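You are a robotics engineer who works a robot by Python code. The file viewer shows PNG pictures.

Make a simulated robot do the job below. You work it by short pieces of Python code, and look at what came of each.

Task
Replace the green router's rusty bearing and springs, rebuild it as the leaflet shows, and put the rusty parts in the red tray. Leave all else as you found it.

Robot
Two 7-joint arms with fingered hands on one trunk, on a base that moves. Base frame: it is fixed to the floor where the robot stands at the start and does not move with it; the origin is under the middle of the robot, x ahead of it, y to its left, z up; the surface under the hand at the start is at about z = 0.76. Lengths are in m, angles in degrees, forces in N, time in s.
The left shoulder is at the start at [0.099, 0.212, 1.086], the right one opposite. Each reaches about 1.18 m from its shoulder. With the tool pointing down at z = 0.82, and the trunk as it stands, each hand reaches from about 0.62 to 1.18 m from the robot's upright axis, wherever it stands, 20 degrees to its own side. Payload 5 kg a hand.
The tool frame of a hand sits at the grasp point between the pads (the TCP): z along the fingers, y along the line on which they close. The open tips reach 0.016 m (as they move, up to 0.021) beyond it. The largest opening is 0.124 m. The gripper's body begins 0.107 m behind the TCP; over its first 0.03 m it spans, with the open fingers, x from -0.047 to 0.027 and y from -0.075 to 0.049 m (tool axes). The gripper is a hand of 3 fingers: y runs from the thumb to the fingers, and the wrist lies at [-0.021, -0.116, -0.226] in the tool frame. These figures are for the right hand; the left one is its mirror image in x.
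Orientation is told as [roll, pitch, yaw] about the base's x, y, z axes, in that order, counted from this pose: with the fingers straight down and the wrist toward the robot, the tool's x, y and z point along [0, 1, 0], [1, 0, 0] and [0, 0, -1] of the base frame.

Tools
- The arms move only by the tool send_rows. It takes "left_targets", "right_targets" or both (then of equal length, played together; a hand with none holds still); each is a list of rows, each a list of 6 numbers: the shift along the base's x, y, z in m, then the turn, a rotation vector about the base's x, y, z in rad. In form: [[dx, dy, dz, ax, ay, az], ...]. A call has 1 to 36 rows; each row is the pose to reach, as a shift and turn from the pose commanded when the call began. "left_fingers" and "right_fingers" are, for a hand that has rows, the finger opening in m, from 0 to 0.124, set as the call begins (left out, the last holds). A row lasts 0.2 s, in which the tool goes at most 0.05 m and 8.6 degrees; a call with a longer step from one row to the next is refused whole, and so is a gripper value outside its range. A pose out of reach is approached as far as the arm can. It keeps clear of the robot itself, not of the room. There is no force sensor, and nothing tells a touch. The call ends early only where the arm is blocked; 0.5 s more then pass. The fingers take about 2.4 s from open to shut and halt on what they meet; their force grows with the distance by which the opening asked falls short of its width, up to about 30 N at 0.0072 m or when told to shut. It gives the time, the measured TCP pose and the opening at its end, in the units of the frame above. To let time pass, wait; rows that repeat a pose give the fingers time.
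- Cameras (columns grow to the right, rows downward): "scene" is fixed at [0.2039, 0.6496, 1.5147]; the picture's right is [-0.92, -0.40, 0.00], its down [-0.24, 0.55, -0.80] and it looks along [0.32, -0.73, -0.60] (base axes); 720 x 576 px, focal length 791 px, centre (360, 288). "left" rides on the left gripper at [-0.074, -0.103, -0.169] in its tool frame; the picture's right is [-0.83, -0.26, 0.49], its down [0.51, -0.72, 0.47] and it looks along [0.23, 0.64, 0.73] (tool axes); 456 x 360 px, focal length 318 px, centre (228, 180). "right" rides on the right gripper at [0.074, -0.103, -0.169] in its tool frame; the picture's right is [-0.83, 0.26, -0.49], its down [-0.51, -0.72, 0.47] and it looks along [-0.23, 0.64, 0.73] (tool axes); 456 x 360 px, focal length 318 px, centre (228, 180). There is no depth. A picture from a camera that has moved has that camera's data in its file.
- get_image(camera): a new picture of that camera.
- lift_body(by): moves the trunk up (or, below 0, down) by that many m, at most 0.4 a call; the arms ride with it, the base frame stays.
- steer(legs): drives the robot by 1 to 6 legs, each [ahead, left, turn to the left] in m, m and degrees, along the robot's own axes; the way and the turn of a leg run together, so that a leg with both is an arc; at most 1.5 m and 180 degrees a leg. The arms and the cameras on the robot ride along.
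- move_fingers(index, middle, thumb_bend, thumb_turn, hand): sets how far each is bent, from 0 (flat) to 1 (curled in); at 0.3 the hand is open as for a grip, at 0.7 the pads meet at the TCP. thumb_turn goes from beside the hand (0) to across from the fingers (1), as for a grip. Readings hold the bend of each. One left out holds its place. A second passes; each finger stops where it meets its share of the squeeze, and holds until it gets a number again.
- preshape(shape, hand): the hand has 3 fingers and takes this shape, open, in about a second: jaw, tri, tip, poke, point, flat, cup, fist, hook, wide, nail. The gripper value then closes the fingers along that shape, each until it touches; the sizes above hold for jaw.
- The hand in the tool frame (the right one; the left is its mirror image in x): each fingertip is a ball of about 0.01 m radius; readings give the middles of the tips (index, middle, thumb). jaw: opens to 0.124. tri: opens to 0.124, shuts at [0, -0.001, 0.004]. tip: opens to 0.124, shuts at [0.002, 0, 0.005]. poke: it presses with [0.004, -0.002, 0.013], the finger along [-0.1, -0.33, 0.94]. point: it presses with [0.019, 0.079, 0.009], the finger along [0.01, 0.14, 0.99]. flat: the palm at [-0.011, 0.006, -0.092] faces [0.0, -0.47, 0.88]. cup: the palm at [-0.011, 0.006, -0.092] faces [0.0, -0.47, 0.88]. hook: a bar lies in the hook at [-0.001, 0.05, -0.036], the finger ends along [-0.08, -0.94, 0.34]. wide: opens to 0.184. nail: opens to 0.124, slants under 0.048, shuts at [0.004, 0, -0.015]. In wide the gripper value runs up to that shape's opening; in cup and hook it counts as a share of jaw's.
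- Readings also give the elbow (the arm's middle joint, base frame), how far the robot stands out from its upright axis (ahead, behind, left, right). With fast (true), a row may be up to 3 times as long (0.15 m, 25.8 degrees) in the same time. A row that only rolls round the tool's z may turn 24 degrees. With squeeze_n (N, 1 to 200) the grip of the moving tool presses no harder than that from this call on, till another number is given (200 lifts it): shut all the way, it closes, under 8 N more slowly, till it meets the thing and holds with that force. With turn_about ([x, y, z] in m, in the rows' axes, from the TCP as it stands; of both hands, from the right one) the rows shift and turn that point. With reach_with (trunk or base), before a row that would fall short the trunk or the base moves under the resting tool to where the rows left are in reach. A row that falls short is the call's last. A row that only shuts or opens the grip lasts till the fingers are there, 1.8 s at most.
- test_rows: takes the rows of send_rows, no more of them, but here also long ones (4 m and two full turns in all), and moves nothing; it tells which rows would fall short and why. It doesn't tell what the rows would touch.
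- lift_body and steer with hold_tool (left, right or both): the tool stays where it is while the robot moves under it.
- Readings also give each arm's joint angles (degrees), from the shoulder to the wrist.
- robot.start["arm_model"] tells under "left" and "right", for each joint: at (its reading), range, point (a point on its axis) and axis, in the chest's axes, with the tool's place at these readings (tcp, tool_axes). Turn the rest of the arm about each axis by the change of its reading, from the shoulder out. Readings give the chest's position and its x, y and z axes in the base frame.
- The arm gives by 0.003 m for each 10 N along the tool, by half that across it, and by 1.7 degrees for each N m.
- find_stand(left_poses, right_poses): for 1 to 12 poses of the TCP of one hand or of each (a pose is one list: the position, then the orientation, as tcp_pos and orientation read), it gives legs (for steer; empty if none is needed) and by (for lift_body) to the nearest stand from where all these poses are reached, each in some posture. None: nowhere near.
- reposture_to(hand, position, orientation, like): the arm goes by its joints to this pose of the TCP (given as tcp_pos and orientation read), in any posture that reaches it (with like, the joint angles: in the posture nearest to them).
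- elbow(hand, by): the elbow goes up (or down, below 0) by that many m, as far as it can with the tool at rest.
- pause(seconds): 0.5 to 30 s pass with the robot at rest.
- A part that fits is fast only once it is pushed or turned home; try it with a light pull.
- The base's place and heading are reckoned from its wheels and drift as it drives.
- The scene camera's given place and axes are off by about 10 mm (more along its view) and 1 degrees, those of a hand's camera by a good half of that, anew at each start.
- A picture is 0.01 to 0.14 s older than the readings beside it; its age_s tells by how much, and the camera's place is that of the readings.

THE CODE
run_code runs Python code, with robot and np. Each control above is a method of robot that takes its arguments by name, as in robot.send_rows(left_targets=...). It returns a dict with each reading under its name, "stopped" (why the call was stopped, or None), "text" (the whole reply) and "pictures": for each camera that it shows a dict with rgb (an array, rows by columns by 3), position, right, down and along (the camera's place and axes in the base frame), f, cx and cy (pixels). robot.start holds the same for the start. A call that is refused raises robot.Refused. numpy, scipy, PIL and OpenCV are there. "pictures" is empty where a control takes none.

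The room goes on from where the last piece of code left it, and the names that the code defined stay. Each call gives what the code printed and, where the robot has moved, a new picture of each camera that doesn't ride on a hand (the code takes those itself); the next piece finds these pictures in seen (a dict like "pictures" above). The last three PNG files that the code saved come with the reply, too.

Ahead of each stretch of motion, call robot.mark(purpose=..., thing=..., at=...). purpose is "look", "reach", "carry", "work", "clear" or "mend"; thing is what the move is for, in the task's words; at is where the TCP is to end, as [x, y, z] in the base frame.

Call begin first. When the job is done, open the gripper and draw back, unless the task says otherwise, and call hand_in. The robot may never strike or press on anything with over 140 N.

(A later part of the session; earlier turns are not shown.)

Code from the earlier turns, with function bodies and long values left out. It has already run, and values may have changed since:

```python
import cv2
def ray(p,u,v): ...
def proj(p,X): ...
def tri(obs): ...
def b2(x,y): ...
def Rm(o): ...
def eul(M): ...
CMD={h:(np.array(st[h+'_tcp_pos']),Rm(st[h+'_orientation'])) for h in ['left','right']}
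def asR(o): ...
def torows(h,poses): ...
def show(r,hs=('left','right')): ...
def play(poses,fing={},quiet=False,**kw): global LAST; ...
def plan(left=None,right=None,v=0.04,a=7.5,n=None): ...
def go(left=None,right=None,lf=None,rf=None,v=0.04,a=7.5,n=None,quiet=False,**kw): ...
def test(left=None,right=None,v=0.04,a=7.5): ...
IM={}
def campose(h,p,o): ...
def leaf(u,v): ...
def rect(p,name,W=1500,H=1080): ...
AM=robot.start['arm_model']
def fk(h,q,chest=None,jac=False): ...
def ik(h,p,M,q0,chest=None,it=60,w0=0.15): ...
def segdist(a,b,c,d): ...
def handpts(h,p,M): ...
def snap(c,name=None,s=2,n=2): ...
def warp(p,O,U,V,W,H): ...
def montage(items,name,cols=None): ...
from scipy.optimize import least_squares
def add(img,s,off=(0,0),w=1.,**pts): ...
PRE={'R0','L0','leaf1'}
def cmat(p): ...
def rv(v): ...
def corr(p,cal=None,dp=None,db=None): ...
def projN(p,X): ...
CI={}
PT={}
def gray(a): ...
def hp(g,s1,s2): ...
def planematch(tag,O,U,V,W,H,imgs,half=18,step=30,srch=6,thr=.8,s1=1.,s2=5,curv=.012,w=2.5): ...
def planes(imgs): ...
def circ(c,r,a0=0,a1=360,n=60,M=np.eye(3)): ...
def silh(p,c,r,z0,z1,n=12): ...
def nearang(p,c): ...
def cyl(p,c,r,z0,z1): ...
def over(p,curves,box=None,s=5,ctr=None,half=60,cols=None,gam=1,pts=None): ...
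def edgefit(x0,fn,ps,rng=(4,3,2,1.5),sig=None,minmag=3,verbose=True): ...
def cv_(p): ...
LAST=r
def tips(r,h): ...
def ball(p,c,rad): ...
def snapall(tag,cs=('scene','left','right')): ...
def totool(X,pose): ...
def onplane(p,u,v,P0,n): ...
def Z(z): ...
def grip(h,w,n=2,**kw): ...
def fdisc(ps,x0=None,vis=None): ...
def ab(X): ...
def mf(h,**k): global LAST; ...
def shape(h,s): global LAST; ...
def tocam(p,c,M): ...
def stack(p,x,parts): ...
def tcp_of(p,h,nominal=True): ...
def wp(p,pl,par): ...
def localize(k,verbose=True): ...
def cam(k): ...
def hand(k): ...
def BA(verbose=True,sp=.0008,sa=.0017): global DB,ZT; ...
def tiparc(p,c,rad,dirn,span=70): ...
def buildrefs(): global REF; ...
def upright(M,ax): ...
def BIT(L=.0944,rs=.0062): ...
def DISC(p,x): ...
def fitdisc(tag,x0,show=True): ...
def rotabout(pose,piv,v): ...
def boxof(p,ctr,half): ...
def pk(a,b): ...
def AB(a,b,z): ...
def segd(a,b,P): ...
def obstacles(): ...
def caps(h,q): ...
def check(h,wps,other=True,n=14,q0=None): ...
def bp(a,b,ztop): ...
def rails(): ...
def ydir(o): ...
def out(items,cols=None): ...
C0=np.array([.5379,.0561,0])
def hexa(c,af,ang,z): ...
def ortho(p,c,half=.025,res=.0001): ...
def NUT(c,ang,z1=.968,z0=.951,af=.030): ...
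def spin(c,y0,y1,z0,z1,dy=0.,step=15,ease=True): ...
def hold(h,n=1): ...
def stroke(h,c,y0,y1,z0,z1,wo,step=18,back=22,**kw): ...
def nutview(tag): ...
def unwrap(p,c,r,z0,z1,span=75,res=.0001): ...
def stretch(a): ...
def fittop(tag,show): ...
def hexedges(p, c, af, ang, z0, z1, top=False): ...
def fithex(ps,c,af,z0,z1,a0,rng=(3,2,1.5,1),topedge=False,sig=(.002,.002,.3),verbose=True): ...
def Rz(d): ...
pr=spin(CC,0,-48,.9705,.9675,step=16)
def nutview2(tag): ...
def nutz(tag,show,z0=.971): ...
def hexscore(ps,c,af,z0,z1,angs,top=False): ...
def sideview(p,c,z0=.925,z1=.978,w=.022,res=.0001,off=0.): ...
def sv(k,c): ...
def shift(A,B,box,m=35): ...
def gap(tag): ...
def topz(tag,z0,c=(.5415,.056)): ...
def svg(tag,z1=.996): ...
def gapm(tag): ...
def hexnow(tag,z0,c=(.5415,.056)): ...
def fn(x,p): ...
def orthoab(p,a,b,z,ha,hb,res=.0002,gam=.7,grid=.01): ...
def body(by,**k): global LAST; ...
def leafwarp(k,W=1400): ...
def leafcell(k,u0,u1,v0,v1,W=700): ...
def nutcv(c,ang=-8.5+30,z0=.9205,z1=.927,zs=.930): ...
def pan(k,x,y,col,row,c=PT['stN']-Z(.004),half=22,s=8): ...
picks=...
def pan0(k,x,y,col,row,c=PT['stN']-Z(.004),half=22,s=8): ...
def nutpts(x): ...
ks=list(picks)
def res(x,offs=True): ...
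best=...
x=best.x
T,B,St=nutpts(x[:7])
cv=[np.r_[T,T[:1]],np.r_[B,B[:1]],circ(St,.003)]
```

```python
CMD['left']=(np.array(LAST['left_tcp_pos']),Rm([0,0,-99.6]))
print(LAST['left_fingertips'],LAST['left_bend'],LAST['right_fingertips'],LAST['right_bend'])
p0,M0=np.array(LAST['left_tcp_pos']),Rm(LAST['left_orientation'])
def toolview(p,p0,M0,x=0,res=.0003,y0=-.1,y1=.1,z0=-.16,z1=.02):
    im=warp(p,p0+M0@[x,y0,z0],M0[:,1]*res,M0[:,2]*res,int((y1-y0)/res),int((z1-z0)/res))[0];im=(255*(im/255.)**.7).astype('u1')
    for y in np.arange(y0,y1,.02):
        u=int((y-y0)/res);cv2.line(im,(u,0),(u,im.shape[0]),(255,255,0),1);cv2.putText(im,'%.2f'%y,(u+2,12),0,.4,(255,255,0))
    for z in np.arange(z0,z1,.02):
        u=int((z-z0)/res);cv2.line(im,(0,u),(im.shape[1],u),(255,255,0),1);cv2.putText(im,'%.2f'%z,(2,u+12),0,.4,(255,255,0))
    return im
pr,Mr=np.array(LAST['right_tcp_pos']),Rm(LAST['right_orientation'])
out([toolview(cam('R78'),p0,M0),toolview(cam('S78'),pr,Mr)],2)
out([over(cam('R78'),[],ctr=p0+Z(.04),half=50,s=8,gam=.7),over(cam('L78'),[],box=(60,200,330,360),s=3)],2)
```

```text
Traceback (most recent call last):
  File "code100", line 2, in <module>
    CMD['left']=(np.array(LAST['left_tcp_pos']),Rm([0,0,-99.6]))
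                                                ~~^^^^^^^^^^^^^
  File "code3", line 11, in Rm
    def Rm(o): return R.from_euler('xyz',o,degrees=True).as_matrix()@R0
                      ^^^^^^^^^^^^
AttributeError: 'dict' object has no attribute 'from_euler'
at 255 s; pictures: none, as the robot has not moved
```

```python
from scipy.spatial.transform import Rotation as R
import types,dis
clob={'S','L','T','B','St','x','res','best','rows','c','ks','cv','s','f','k','p','picks','pan','lc','k0','H','W','uv','d','nm'}
def gl(co):
    s_={i.argval for i in dis.get_instructions(co) if i.opname=='LOAD_GLOBAL'}
    for c_ in co.co_consts:
        if isinstance(c_,types.CodeType): s_|=gl(c_)
    return s_
for n_,f_ in list(globals().items()):
    if isinstance(f_,types.FunctionType) and f_.__globals__ is globals():
        u_=gl(f_.__code__)&clob
        if u_: print(n_,u_)
CMD['left']=(np.array(LAST['left_tcp_pos']),Rm([0,0,-99.6]))
print(LAST['left_fingertips'],LAST['left_bend'],LAST['right_fingertips'],LAST['right_bend'])
p0,M0=np.array(LAST['left_tcp_pos']),Rm(LAST['left_orientation'])
def toolview(p,p0,M0,x=0,res=.0003,y0=-.1,y1=.1,z0=-.16,z1=.02):
    im=warp(p,p0+M0@[x,y0,z0],M0[:,1]*res,M0[:,2]*res,int((y1-y0)/res),int((z1-z0)/res))[0];im=(255*(im/255.)**.7).astype('u1')
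    for y in np.arange(y0,y1,.02):
        u=int((y-y0)/res);cv2.line(im,(u,0),(u,im.shape[0]),(255,255,0),1);cv2.putText(im,'%.2f'%y,(u+2,12),0,.4,(255,255,0))
    for z in np.arange(z0,z1,.02):
        u=int((z-z0)/res);cv2.line(im,(0,u),(im.shape[1],u),(255,255,0),1);cv2.putText(im,'%.2f'%z,(2,u+12),0,.4,(255,255,0))
    return im
pr,Mr=np.array(LAST['right_tcp_pos']),Rm(LAST['right_orientation'])
out([toolview(cam('R78'),p0,M0),toolview(cam('S78'),pr,Mr)],2)
out([over(cam('R78'),[],ctr=p0+Z(.04),half=50,s=8,gam=.7),over(cam('L78'),[],box=(60,200,330,360),s=3)],2)
```

```text
res {'picks', 'ks'}
[[-0.0051, 0.0223, -0.014], [0.0138, -0.003, -0.0576], [-0.0028, -0.023, -0.0166]] [0.72, 0.93, 0.5, 1.0] [[0.0121, 0.0324, 0.0047], [-0.0119, 0.0322, 0.0053], [-0.0005, -0.033, 0.0028]] [0.55, 0.56, 0.56, 1.0]
at 255 s; pictures: v63.png, v64.png
```

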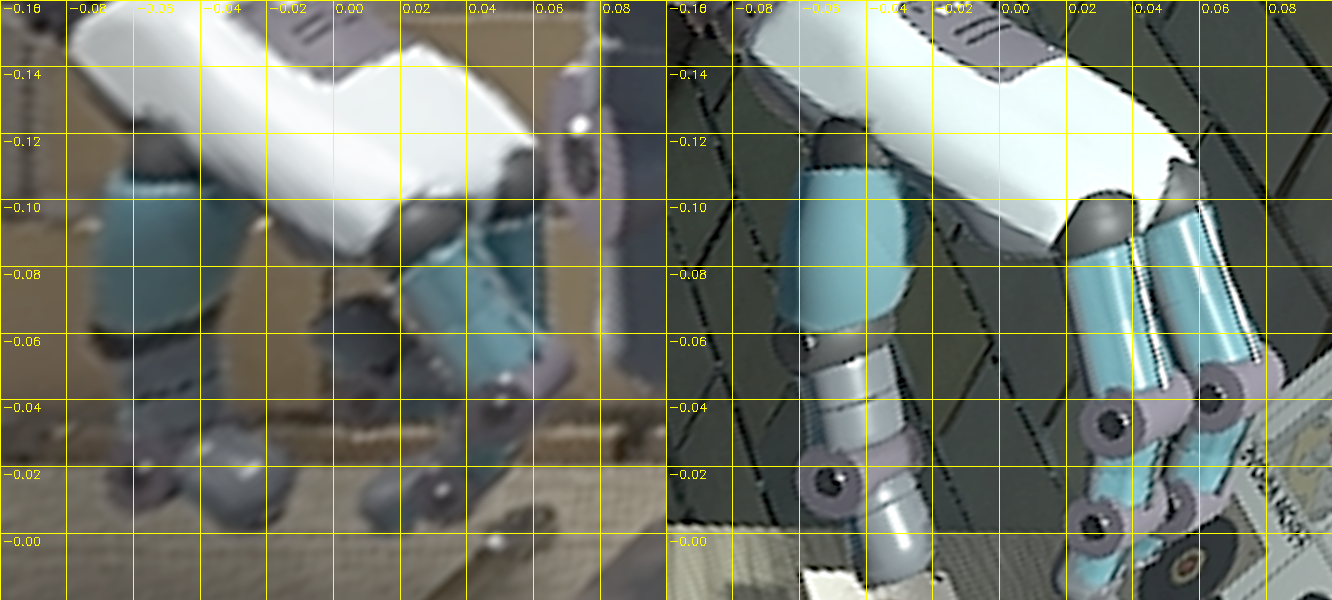

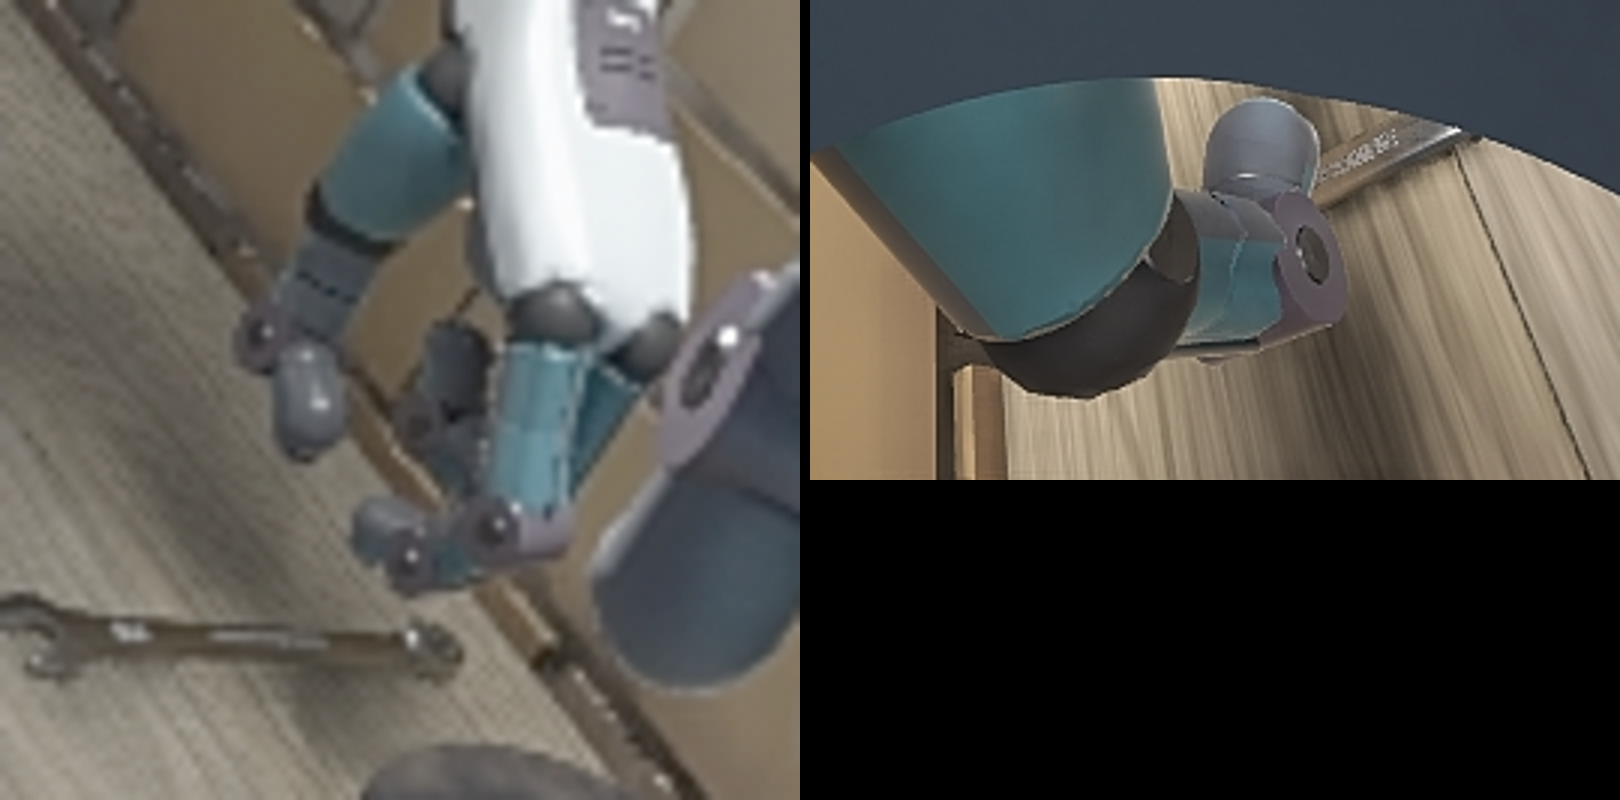

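```python
print(AM['right']['range'],AM['left']['range'])
NN=np.array([.4818,.065,.9267]);NF=np.array([.5966,.048,.9267])
print(LAST['chest position'],LAST['chest axes'])
def sweep(h,c,z,yaws,q0,dz=0):
    q=np.array(q0,float);O=obstacles()
    for y in yaws:
        p=np.r_[c[:2],z-dz];M=Rm([0,0,y]);q,e=ik(h,p,M,q,it=60,w0=.05)
        cl={}
        for nm,a,b,r in caps(h,q):
            for k,P in O.items():
                v=segd(a+Z(dz),b+Z(dz),P).min()-r
                if v<cl.get(k,(9,))[0]: cl[k]=(round(float(v),3),nm)
        print(h,y,round(e,4),q.round(),{k:v for k,v in cl.items() if v[0]<.04})
for dz in(0,.1):
    print('trunk +',dz)
    sweep('right',NN,.936,range(40,201,30),LAST['right_joint angles'],dz)
    sweep('right',NN,.936,range(10,-121,-30),LAST['right_joint angles'],dz)
```

```text
[[-66.0, 170.0], [-23.0, 147.0], [-147.0, 147.0], [2.0, 144.0], [-164.0, 164.0], [-115.0, 115.0], [-172.0, 172.0]] [[-66.0, 170.0], [-23.0, 147.0], [-147.0, 147.0], [2.0, 144.0], [-164.0, 164.0], [-115.0, 115.0], [-172.0, 172.0]]
[-0.0068, 0.0011, 0.9847] [[0.7441, -0.0002, -0.668], [0.0004, 1.0, 0.0001], [0.668, -0.0003, 0.7441]]
trunk + 0
right 40 0.0 [ 141.   35.  -72.  127. -100.   82. -126.] {'cols': (0.027, 'hand')}
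right 70 0.0 [ 129.   33.  -60.  121.  -89.   80. -162.] {'cols': (0.025, 'hand')}
right 100 0.1126 [ 107.   12.  -32.  112.  -89.  110. -170.] {'cols': (0.02, 'hand')}
right 130 0.2454 [ 108.    2.  -29.   98.  -77.  113. -170.] {'cols': (0.001, 'fore'), 'body': (-0.012, 'fore')}
right 160 0.4065 [ 113.  -12.  -25.   74.  -61.  113. -170.] {'cols': (-0.053, 'fore'), 'body': (-0.075, 'fore')}
right 190 0.6961 [ 133.  -21.  -15.    4.  -40.  113. -170.] {'cols': (-0.062, 'fore'), 'body': (0.018, 'fore')}
right 10 0.0 [ 149.   29.  -79.  127. -104.   95.  -93.] {'cols': (0.029, 'hand')}
right -20 0.0 [159.  22. -89. 123. -95. 104. -62.] {'cols': (0.024, 'hand')}
right -50 0.0 [165.  15. -96. 115. -81. 110. -36.] {'cols': (0.025, 'hand')}
right -80 0.0 [ 168.   10. -102.  106.  -64.  113.  -12.] {'cols': (0.033, 'hand')}
right -110 0.0001 [ 168.    8. -106.   98.  -48.  113.   11.] {}
trunk + 0.1
right 40 0.0 [ 139.   37.  -84.  131. -110.   73. -121.] {'cols': (0.027, 'hand')}
right 70 0.0 [ 138.   39.  -84.  125.  -92.   60. -161.] {'cols': (0.025, 'hand')}
right 100 0.1414 [ 104.   22.  -44.  116.  -90.   96. -170.] {'cols': (0.017, 'hand')}
right 130 0.2736 [  99.    6.  -34.  103.  -84.  113. -170.] {'cols': (0.014, 'fore'), 'body': (0.019, 'fore')}
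right 160 0.43 [ 105.   -7.  -33.   80.  -69.  113. -170.] {'cols': (-0.048, 'fore'), 'body': (-0.039, 'fore')}
right 190 0.747 [ 125.  -21.  -32.    4.  -51.  113. -170.] {'cols': (-0.042, 'fore'), 'body': (0.026, 'fore')}
right 10 0.0 [ 144.   29.  -89.  132. -114.   90.  -87.] {'cols': (0.029, 'hand')}
right -20 0.0 [ 154.   21.  -97.  128. -103.  100.  -56.] {'cols': (0.024, 'hand')}
right -50 0.0 [ 160.   13. -103.  119.  -87.  105.  -29.] {'cols': (0.025, 'hand')}
right -80 0.0 [ 162.    8. -107.  110.  -70.  107.   -7.] {'cols': (0.033, 'hand')}
right -110 0.0 [ 160.    7. -109.  102.  -54.  107.   15.] {}
at 255 s; pictures: none, as the robot has not moved
```

```python
pre=np.r_[NN[:2],.985]
check('right',[(pre,[0,0,22.4])])
robot.mark(purpose='reach',thing='near nut of the bearing plate',at=[float(NN[0]),float(NN[1]),.936])
shape('right','tip')
r=go(right=[(np.array([.47,-.02,1.035]),[0,-10,29]),(np.r_[NN[:2]-[.003,.003],1.01],[0,0,22.4]),(np.r_[NN[:2],.975],[0,0,22.4],.02)],rf=.024)
print(r['right_fingertips'],r['right_bend'])
snapall(79,('scene','right'))
pr,Mr=np.array(LAST['right_tcp_pos']),Rm(LAST['right_orientation'])
out([cam('S79')['rgb'],cv2.resize(cam('R79')['rgb'],None,fx=1.6,fy=1.6),toolview(cam('S79'),pr,Mr)],2)
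```

```text
right ikerr 0.0 [ 147.   31.  -71.  125. -100.   93. -108.] {'cols': (0.049, 'hand'), 'other': (0.064, 'hand')}
right tip 0.1166 [[0.0011, 0.0701, 0.0043], [-0.0125, -0.0048, -0.0521], [0.0006, -0.0712, 0.0028]]
t 258.6 stopped: None
right [0.4796, 0.0613, 0.9753] [0.1, 0.1, 22.2] w 0.0243 q [150.0, 32.0, -75.4, 125.6, -98.7, 89.4, -107.5] err [-2.2 -3.7  0.3]
[[0.003, 0.016, 0.0042], [-0.013, -0.0044, -0.0591], [0.0001, -0.0195, 0.0019]] [0.66, 0.94, 0.63, 1.0]
at 259 s; pictures: scene, v65.png
```

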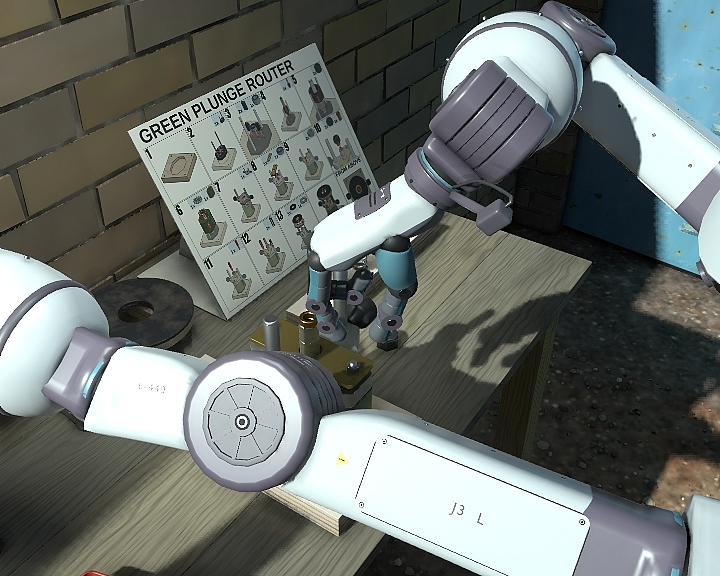

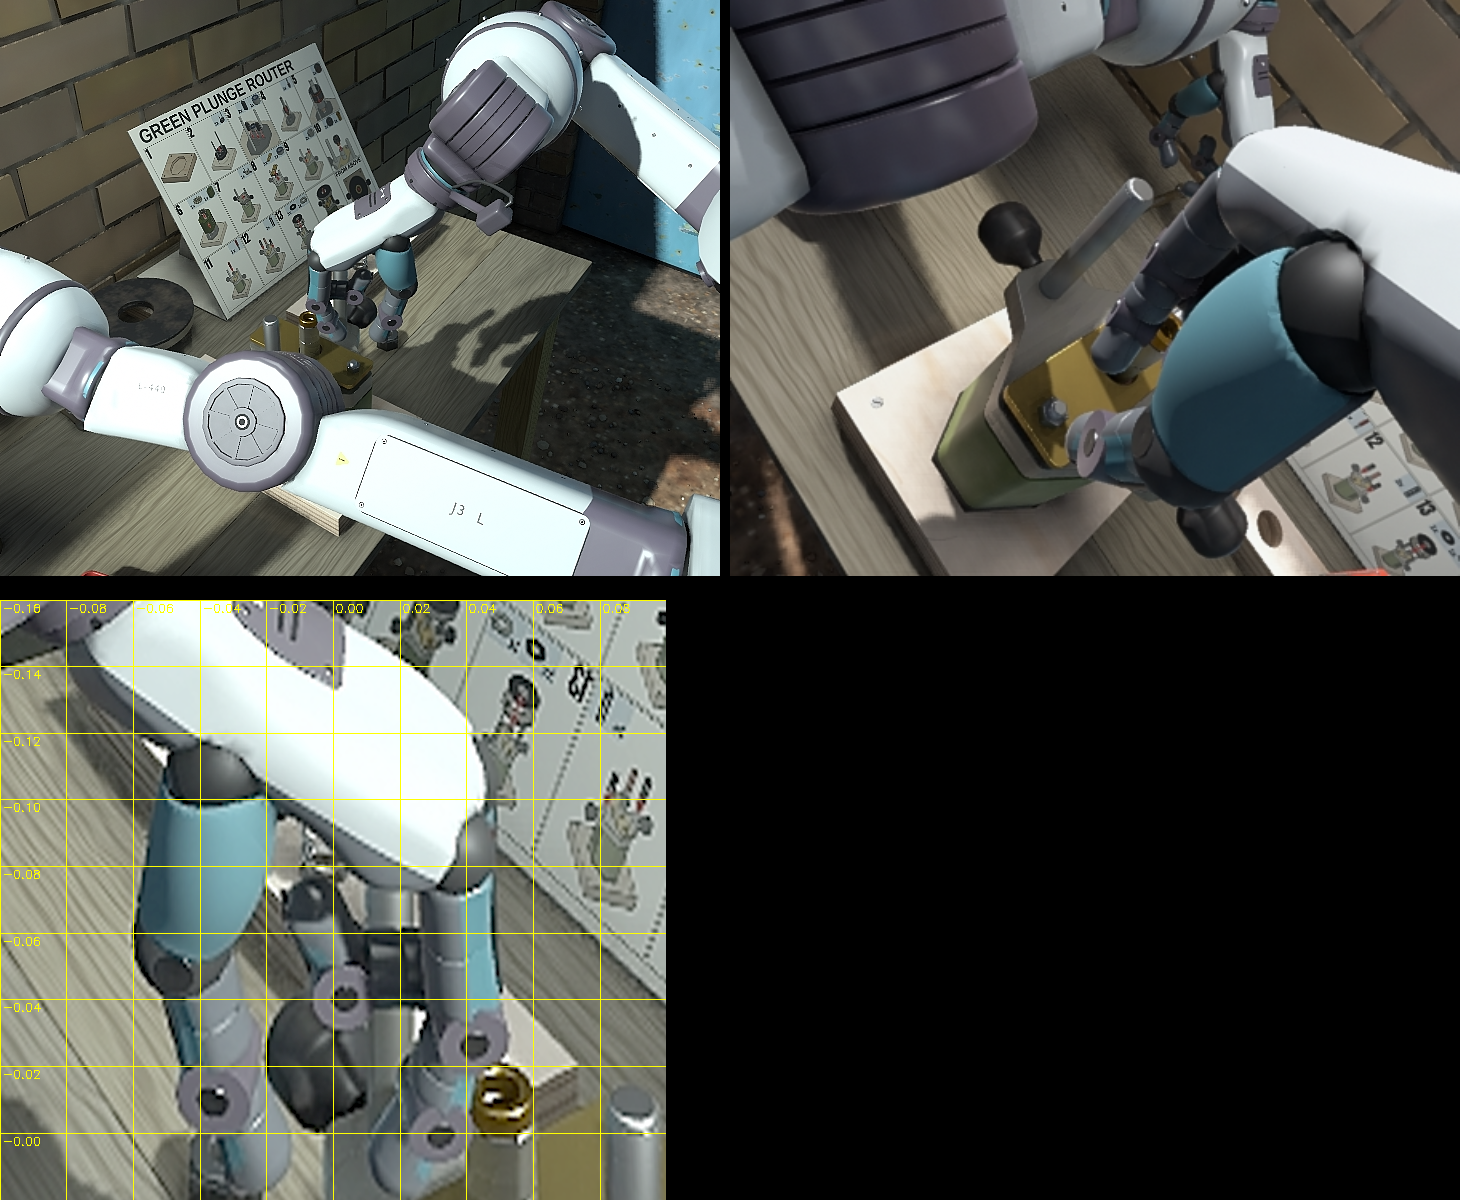

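```python
show(LAST)
localize('R79');print(hand('R79'))
def nutcv(c,ang=22.4,h=.0062,stud=None):
    o=[hexa(c,.013,ang,c[2]),hexa(c,.013,ang,c[2]-h)]
    if stud is not None: o.append(circ(np.r_[c[:2],stud],.003))
    return o
tp=tips(LAST,'right');print(tp)
ph,Mh=hand('R79');tp2=ph+np.array(LAST['right_fingertips'])@Mh.T;print(tp2)
out([over(cam(k),nutcv(NN,stud=.9312)+[ball(cam(k),t,.01) for t in tp2[[0,2]]],ctr=NN+Z(.02),half=55,s=6,gam=.7) for k in['R79','S79']],2)
```

```text
t 258.6 stopped: None
left [0.8875, 0.1339, 0.8123] [-0.2, -0.2, -99.6] w 0.0239 q [132.7, 5.0, -40.6, 9.7, 78.6, -101.4, -91.6] err [0.1 0.4 0.2]
right [0.4796, 0.0613, 0.9753] [0.1, 0.1, 22.2] w 0.0243 q [150.0, 32.0, -75.4, 125.6, -98.7, 89.4, -107.5] err [-2.2 -3.7  0.3]
R79 21 dp [-0.   1.1 -0.1] [0.07 0.05 0.07] sd [0.39 0.56 0.53]
(array([0.4786, 0.0614, 0.9758]), array([[-0.379 ,  0.9254, -0.0006],
       [ 0.9254,  0.379 ,  0.0013],
       [ 0.0015, -0.0001, -1.    ]]))
[[0.4933 0.0701 0.9711]
 [0.4806 0.0475 1.0344]
 [0.4615 0.054  0.9734]]
[[0.4922 0.0703 0.9716]
 [0.4795 0.0477 1.0349]
 [0.4605 0.0541 0.9739]]
at 259 s; pictures: v66.png
```

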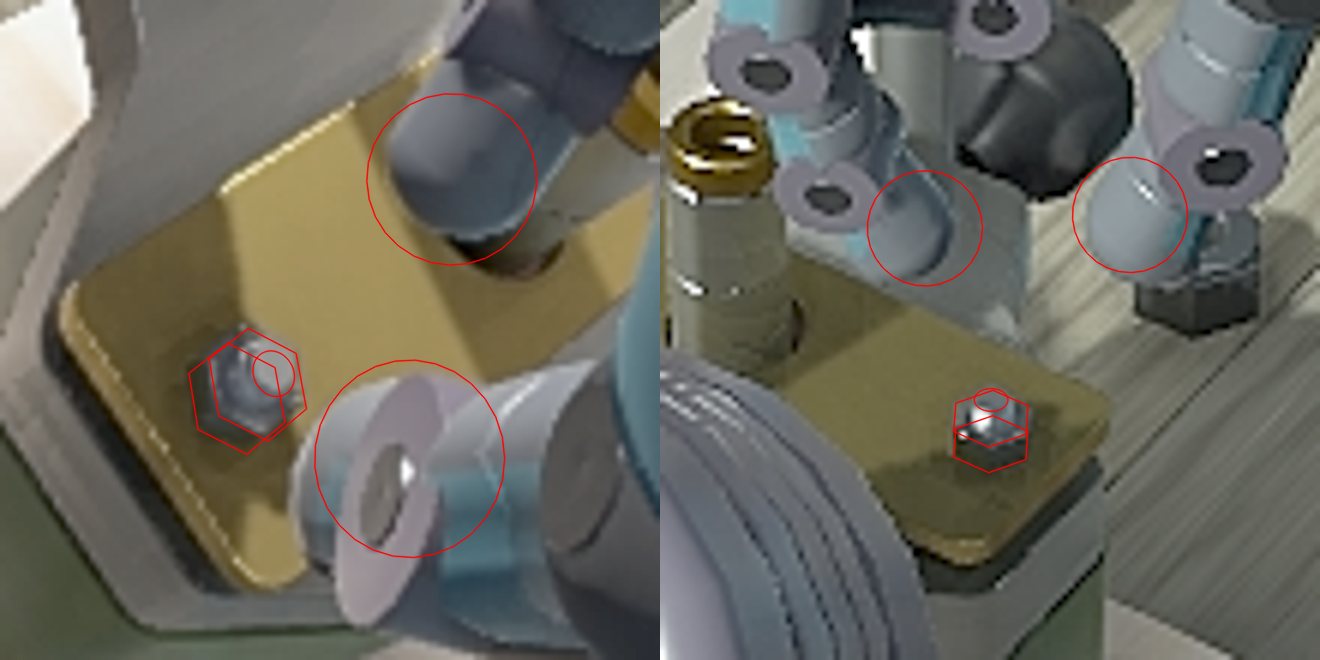

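```python
g=robot.get_image(camera='right');print({k:v for k,v in g.items() if k not in('pictures','text')})
```

```text
{'stopped': None, 'taken': ''}
at 259 s; pictures: none, as the robot has not moved
```

```python
def gridded(p,ctr,half=50,s=8,gam=.7,curves=[]):
    u,v=projN(p,ctr);hx,hy=(half,half) if np.isscalar(half) else half;box=(int(u-hx),int(v-hy),int(u+hx),int(v+hy))
    im=over(p,curves,box=box,s=s,gam=gam)
    for x in range((box[0]//10+1)*10,box[2],10):
        cv2.line(im,((x-box[0])*s,0),((x-box[0])*s,8),(255,255,0),1);cv2.putText(im,str(x),((x-box[0])*s-12,20),0,.38,(255,255,0))
    for y in range((box[1]//10+1)*10,box[3],10):
        cv2.line(im,(0,(y-box[1])*s),(8,(y-box[1])*s),(255,255,0),1);cv2.putText(im,str(y),(10,(y-box[1])*s+4),0,.38,(255,255,0))
    print('box',box);return im
localize('R78')
cc=np.r_[C0[:2],.965]
out([gridded(cam('R78'),cc,30,10),gridded(cam('S78'),cc,30,10),gridded(cam('S79'),ph+Z(.04),60,6),gridded(cam('R79'),ph+Z(.03),90,4,gam=.5)],2)
```

```text
R78 45 dp [ 0.8  0.9 -0.3] [-0.    0.13 -0.01] sd [0.31 0.32 0.3 ]
box (63, 108, 123, 168)
box (279, 288, 339, 348)
box (297, 238, 417, 358)
box (174, 136, 354, 316)
at 259 s; pictures: v67.png
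```

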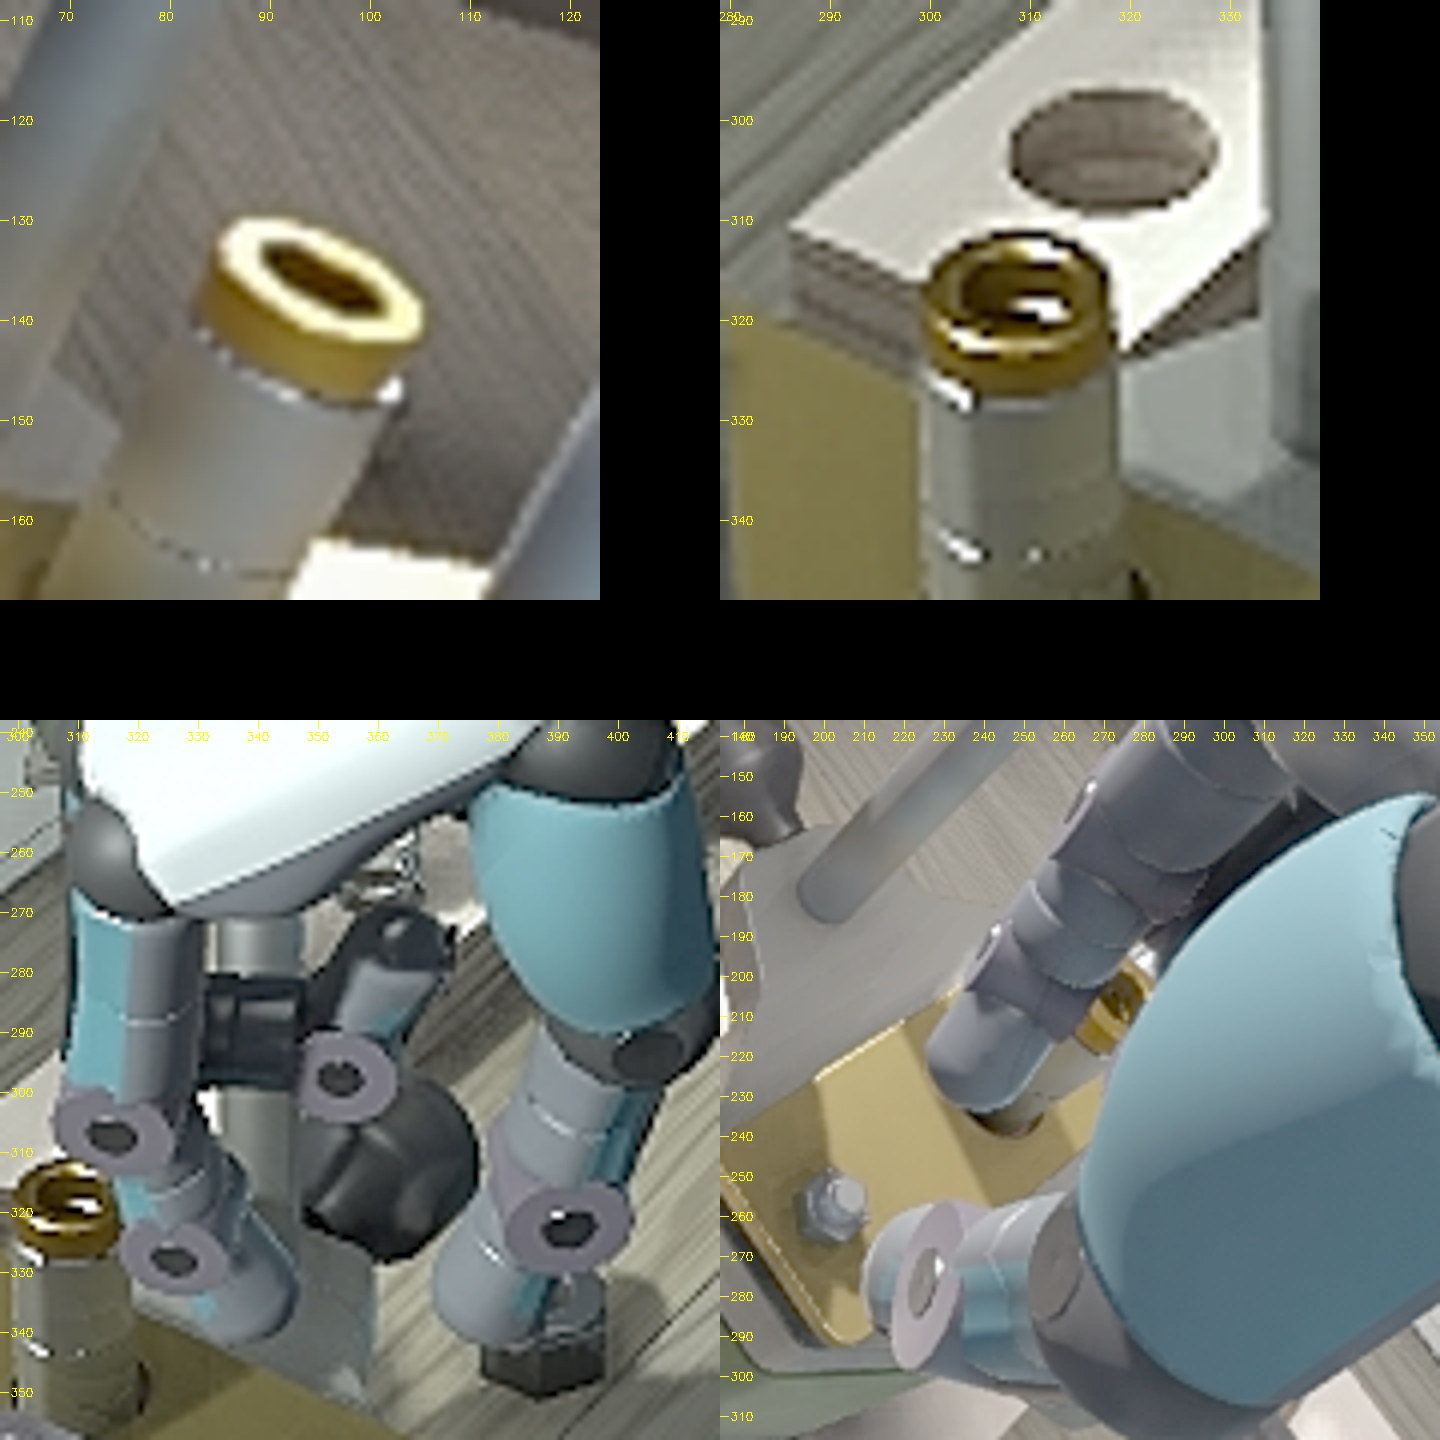

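```python
ct,e=tri([(cam('R78'),95.1,136.0),(cam('S78'),308.7,317.5)]);print('collet top',ct,e, 'dist',np.linalg.norm(ct[:2]-NN[:2]),np.degrees(np.arctan2(*(ct-NN)[1::-1])))
def intool(X): return (X-ph)@Mh
for nm,s_,r_ in[('iPIP',(315.7,307.3),(264.2,158.2)),('iDIP',(326.1,328.1),(240.2,193.2)),('tIP',(391.5,322.3),(226.3,275.8)),('tMCP',(405,293.5),(259.5,275)),('itip',(336,331),(238.5,220.5))]:
    X,e=tri([(cam('S79'),*s_),(cam('R79'),*r_)]);print(nm,intool(X).round(4),e)
def onx(p,u,v,x):
    o,d=ray(p,u,v);o=intool(o);d=d@Mh;return o+d*(x-o[0])/d[0]
print('mDIP',onx(cam('S79'),353.6,297.8,-.003),'mid phalanx',onx(cam('S79'),333,290,-.015),'ttip',onx(cam('S79'),380,332.5,0))
```

```text
collet top [0.5388 0.0573 0.9671] [array([-0.4,  0.1]), array([-0.2, -0.4])] dist 0.057545042750852954 -7.643620069306171
iPIP [ 0.0154  0.0416 -0.0388] [array([-0. , -0.1]), array([-0.1,  0.1])]
iDIP [ 0.0117  0.0317 -0.0087] [array([0.2, 0.3]), array([ 0.5, -0.2])]
tIP [ 0.011  -0.0346 -0.0195] [array([-0.1, -0.2]), array([-0.3,  0.2])]
tMCP [ 0.014  -0.0466 -0.0589] [array([-0. , -0.1]), array([-0.1,  0.1])]
itip [0.0004 0.0219 0.0054] [array([0.7, 1.1]), array([ 1.7, -0.9])]
mDIP [-0.003   0.0046 -0.0381] mid phalanx [-0.015   0.0264 -0.038 ] ttip [ 0.     -0.0234  0.0041]
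at 259 s; pictures: none, as the robot has not moved
```

```python
def tcpfor(c,yaw,z,off=(.001,-.0005),h='right'):
    M=Rm([0,0,yaw]);sx=1 if h=='right' else -1
    return np.r_[c[:2],z]-M@[sx*off[0],off[1],0],M
pa,Ma=tcpfor(NN,-37.6,.952);pb,_=tcpfor(NN,-37.6,.9395)
d=np.array([.0015,.001,0])
check('right',[(pa,Ma),(pb,Ma)])
r=go(right=[(pa+d,Ma),(pb+d,Ma,.006)],a=8)
print(r['right_fingertips'])
snapall(80,('scene','right'));localize('R80');ph,Mh=hand('R80');print(ph,eul(Mh),'want',pb)
tp2=ph+np.array(LAST['right_fingertips'])@Mh.T;print(tp2)
out([over(cam(k),nutcv(NN,stud=.9312)+[ball(cam(k),t,.01) for t in tp2[[0,2]]],ctr=NN+Z(.02),half=55,s=6,gam=.7) for k in['R80','S80']],2)
```

```text
right ikerr 0.0 [163.  18. -93. 119. -87. 108. -47.] {'cols': (0.025, 'hand'), 'body': (0.073, 'hand'), 'other': (0.018, 'cam')}
t 261.3 stopped: None
right [0.4817, 0.0609, 0.9382] [0.1, 0.0, -37.6] w 0.0244 q [158.7, 18.0, -88.7, 119.0, -89.3, 113.1, -46.6] err [-1.4 -4.  -1.3]
[[0.0021, 0.0213, 0.0046], [-0.0123, -0.0039, -0.0573], [-0.0002, -0.0235, 0.0044]]
R80 83 dp [-0.3  0.4 -0.3] [ 0.01  0.11 -0.02] sd [0.35 0.18 0.36]
[0.482  0.0616 0.938 ] [  0.0152  -0.0166 -37.6718] want [0.4816 0.0639 0.9395]
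[[0.5001 0.0503 0.9334]
 [0.4713 0.0543 0.9953]
 [0.4632 0.0758 0.9336]]
at 261 s; pictures: scene, v68.png
```

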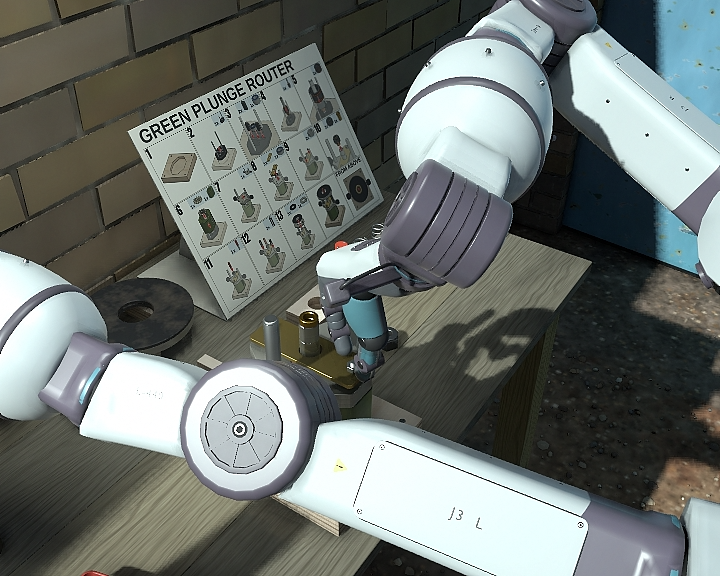

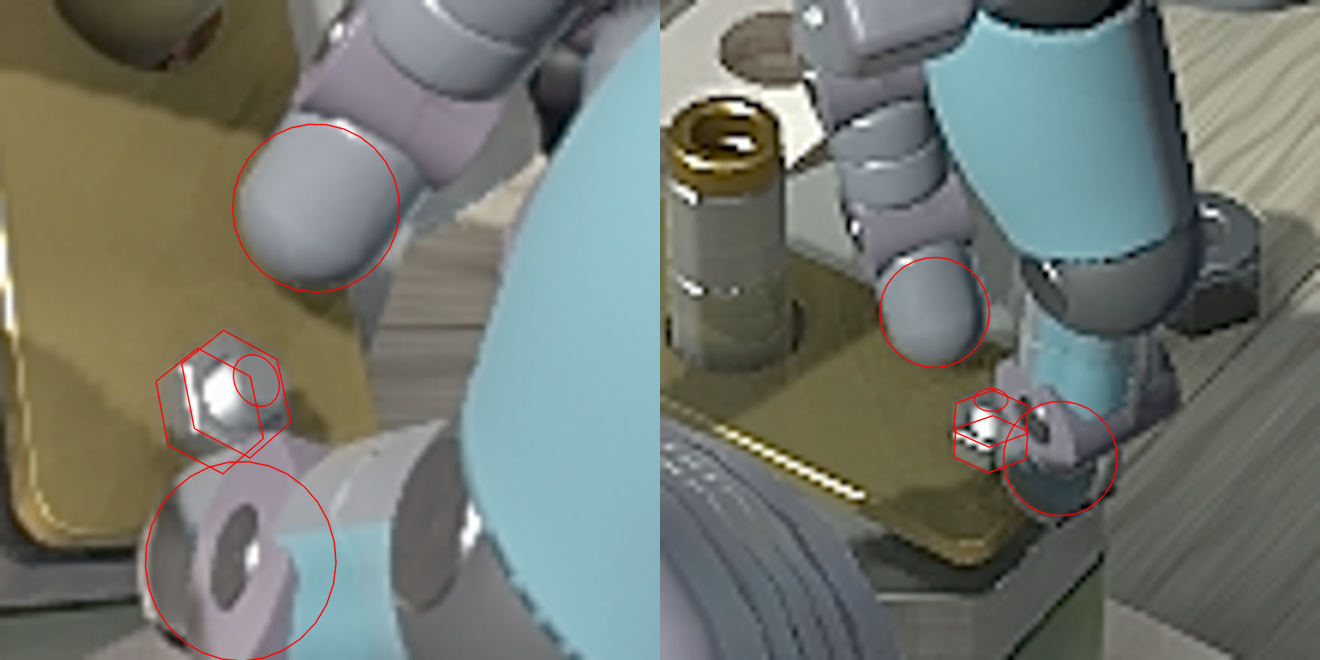

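```python
def roll(h,c,dang,dz=0.,step=18,ease=False):
    p0,M0=CMD[h];n=max(1,int(np.ceil(abs(dang)/step)));o=[]
    for i in range(1,n+1):
        s=i/n;Q=R.from_euler('z',dang*s,degrees=True).as_matrix();cc=np.r_[c[:2],p0[2]]
        o.append((cc+Q@(p0-cc)+Z(dz*s),Q@M0))
    return o
def rd(r,h='right',tag=''):
    print(tag,'t',r['clock'],'w',r[h+'_gripper_width'],r[h+'_tcp_pos'],r[h+'_orientation'],'err',((np.array(r[h+'_tcp_pos'])-CMD[h][0])*1e3).round(1),r[h+'_fingertips'][0],r[h+'_fingertips'][2],r['stopped'],r.get('out of reach') or '')
p,M=CMD['right'];p=p+[0,.002,-.0025]
r=play({'right':[(p,M),(p,M)]},quiet=True);rd(r)
robot.mark(purpose='work',thing='near nut of the bearing plate',at=[float(x) for x in p])
r=play({'right':hold('right',1)},{'right':0.},quiet=True,squeeze_n=200);rd(r)
snapall(81,('scene','right'))
cax=CMD['right'][0]+CMD['right'][1]@[.001,-.0005,0]
r=play({'right':roll('right',cax,30,step=10)},quiet=True);rd(r)
snapall(82,('scene','right'))
out([over(cam(k),[],ctr=NN+Z(.01),half=40,s=8,gam=.7) for k in['R81','S81','R82','S82']],2)
```

```text
t 261.8 w 0.0247 [0.482, 0.0636, 0.9379] [0.1, -0.1, -37.6] err [-1.1 -3.3  0.9] [0.0021, 0.0213, 0.0046] [-0.0002, -0.0235, 0.0044] None 
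 t 263.5 w 0.0042 [0.4822, 0.0637, 0.9384] [0.0, -0.1, -37.8] err [-0.9 -3.2  1.4] [0.0031, 0.0101, 0.0054] [-0.0003, -0.0142, 0.0032] None 
 t 264.6 w 0.0023 [0.4821, 0.0629, 0.9395] [0.1, -0.2, -7.6] err [-1.6 -4.   2.5] [0.0025, 0.0087, 0.005] [0.0015, -0.0132, 0.0027] None
at 265 s; pictures: scene, v69.png
```

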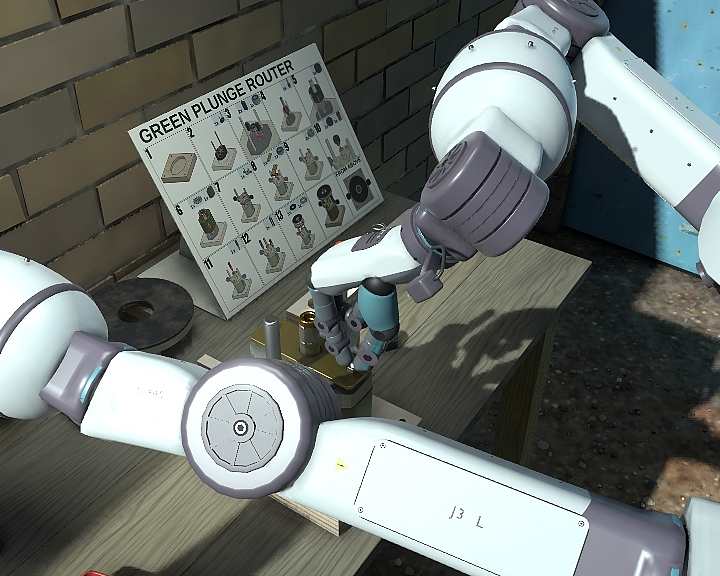

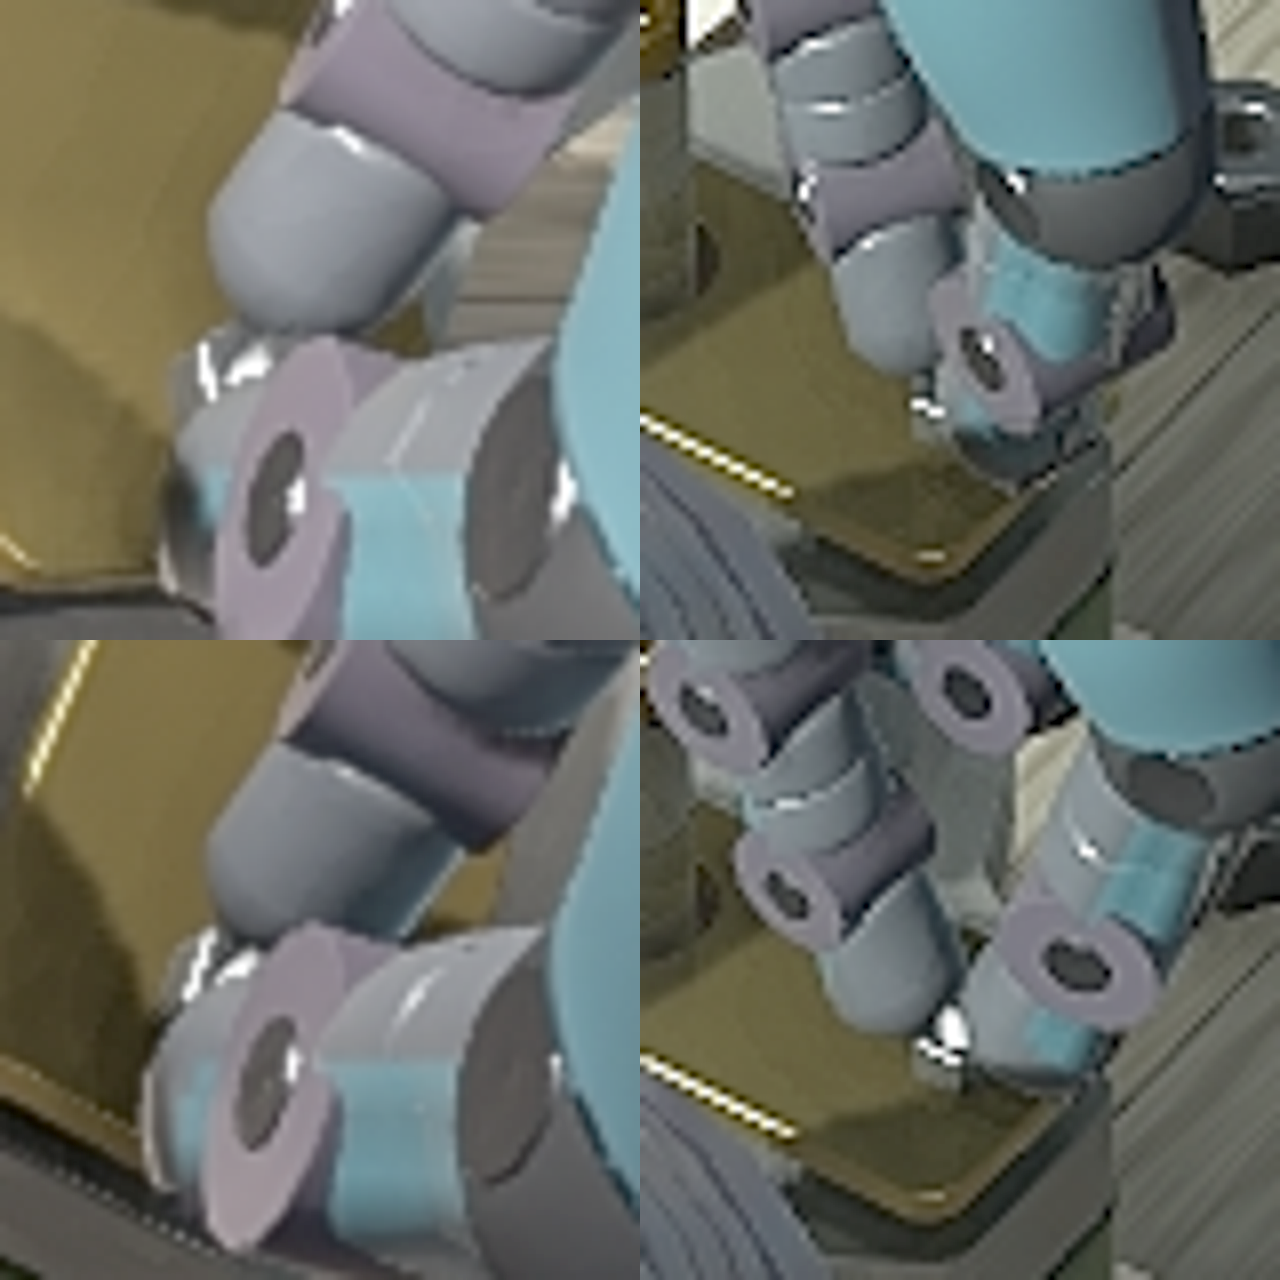

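```python
robot.mark(purpose='mend',thing='near nut of the bearing plate',at=[float(NN[0]),float(NN[1]),.935])
r=play({'right':hold('right')+roll('right',cax,-30,dz=-.002,step=15)},{'right':.022},quiet=True);rd(r)
p,M=CMD['right'];dz=.9345-r['right_tcp_pos'][2];p=p+[0,0,dz-.0005];print(dz)
r=play({'right':[(p,M),(p,M)]},quiet=True);rd(r)
snapall(83,('scene','right'));localize('R83');ph,Mh=hand('R83');print(ph,eul(Mh))
tp2=ph+np.array(LAST['right_fingertips'])@Mh.T;print(tp2,tp2[[0,2]].mean(0))
out([over(cam(k),nutcv(NN,stud=.9312)+[ball(cam(k),t,.01) for t in tp2[[0,2]]],ctr=NN+Z(.01),half=40,s=8,gam=.7) for k in['R83','S83']],2)
```

```text
t 267.5 w 0.0213 [0.4821, 0.0639, 0.9381] [0.5, -0.1, -37.4] err [-1.  -3.   3.1] [0.0014, 0.0193, 0.0047] [0.0004, -0.0224, 0.004] None 
-0.0036000000000000476
 t 268.2 w 0.0247 [0.4815, 0.0635, 0.9371] [0.4, -0.6, -37.5] err [-1.6 -3.4  6.2] [0.0019, 0.0199, 0.0038] [0.0004, -0.0224, 0.004] None 
R83 81 dp [-0.4  0.8  0.1] [0.04 0.13 0.  ] sd [0.36 0.18 0.37]
[0.4816 0.0645 0.936 ] [  0.2296  -0.5617 -37.4729]
[[0.4985 0.0539 0.9324]
 [0.4698 0.0571 0.9929]
 [0.4641 0.0784 0.9318]] [0.4813 0.0662 0.9321]
at 268 s; pictures: scene, v70.png
```

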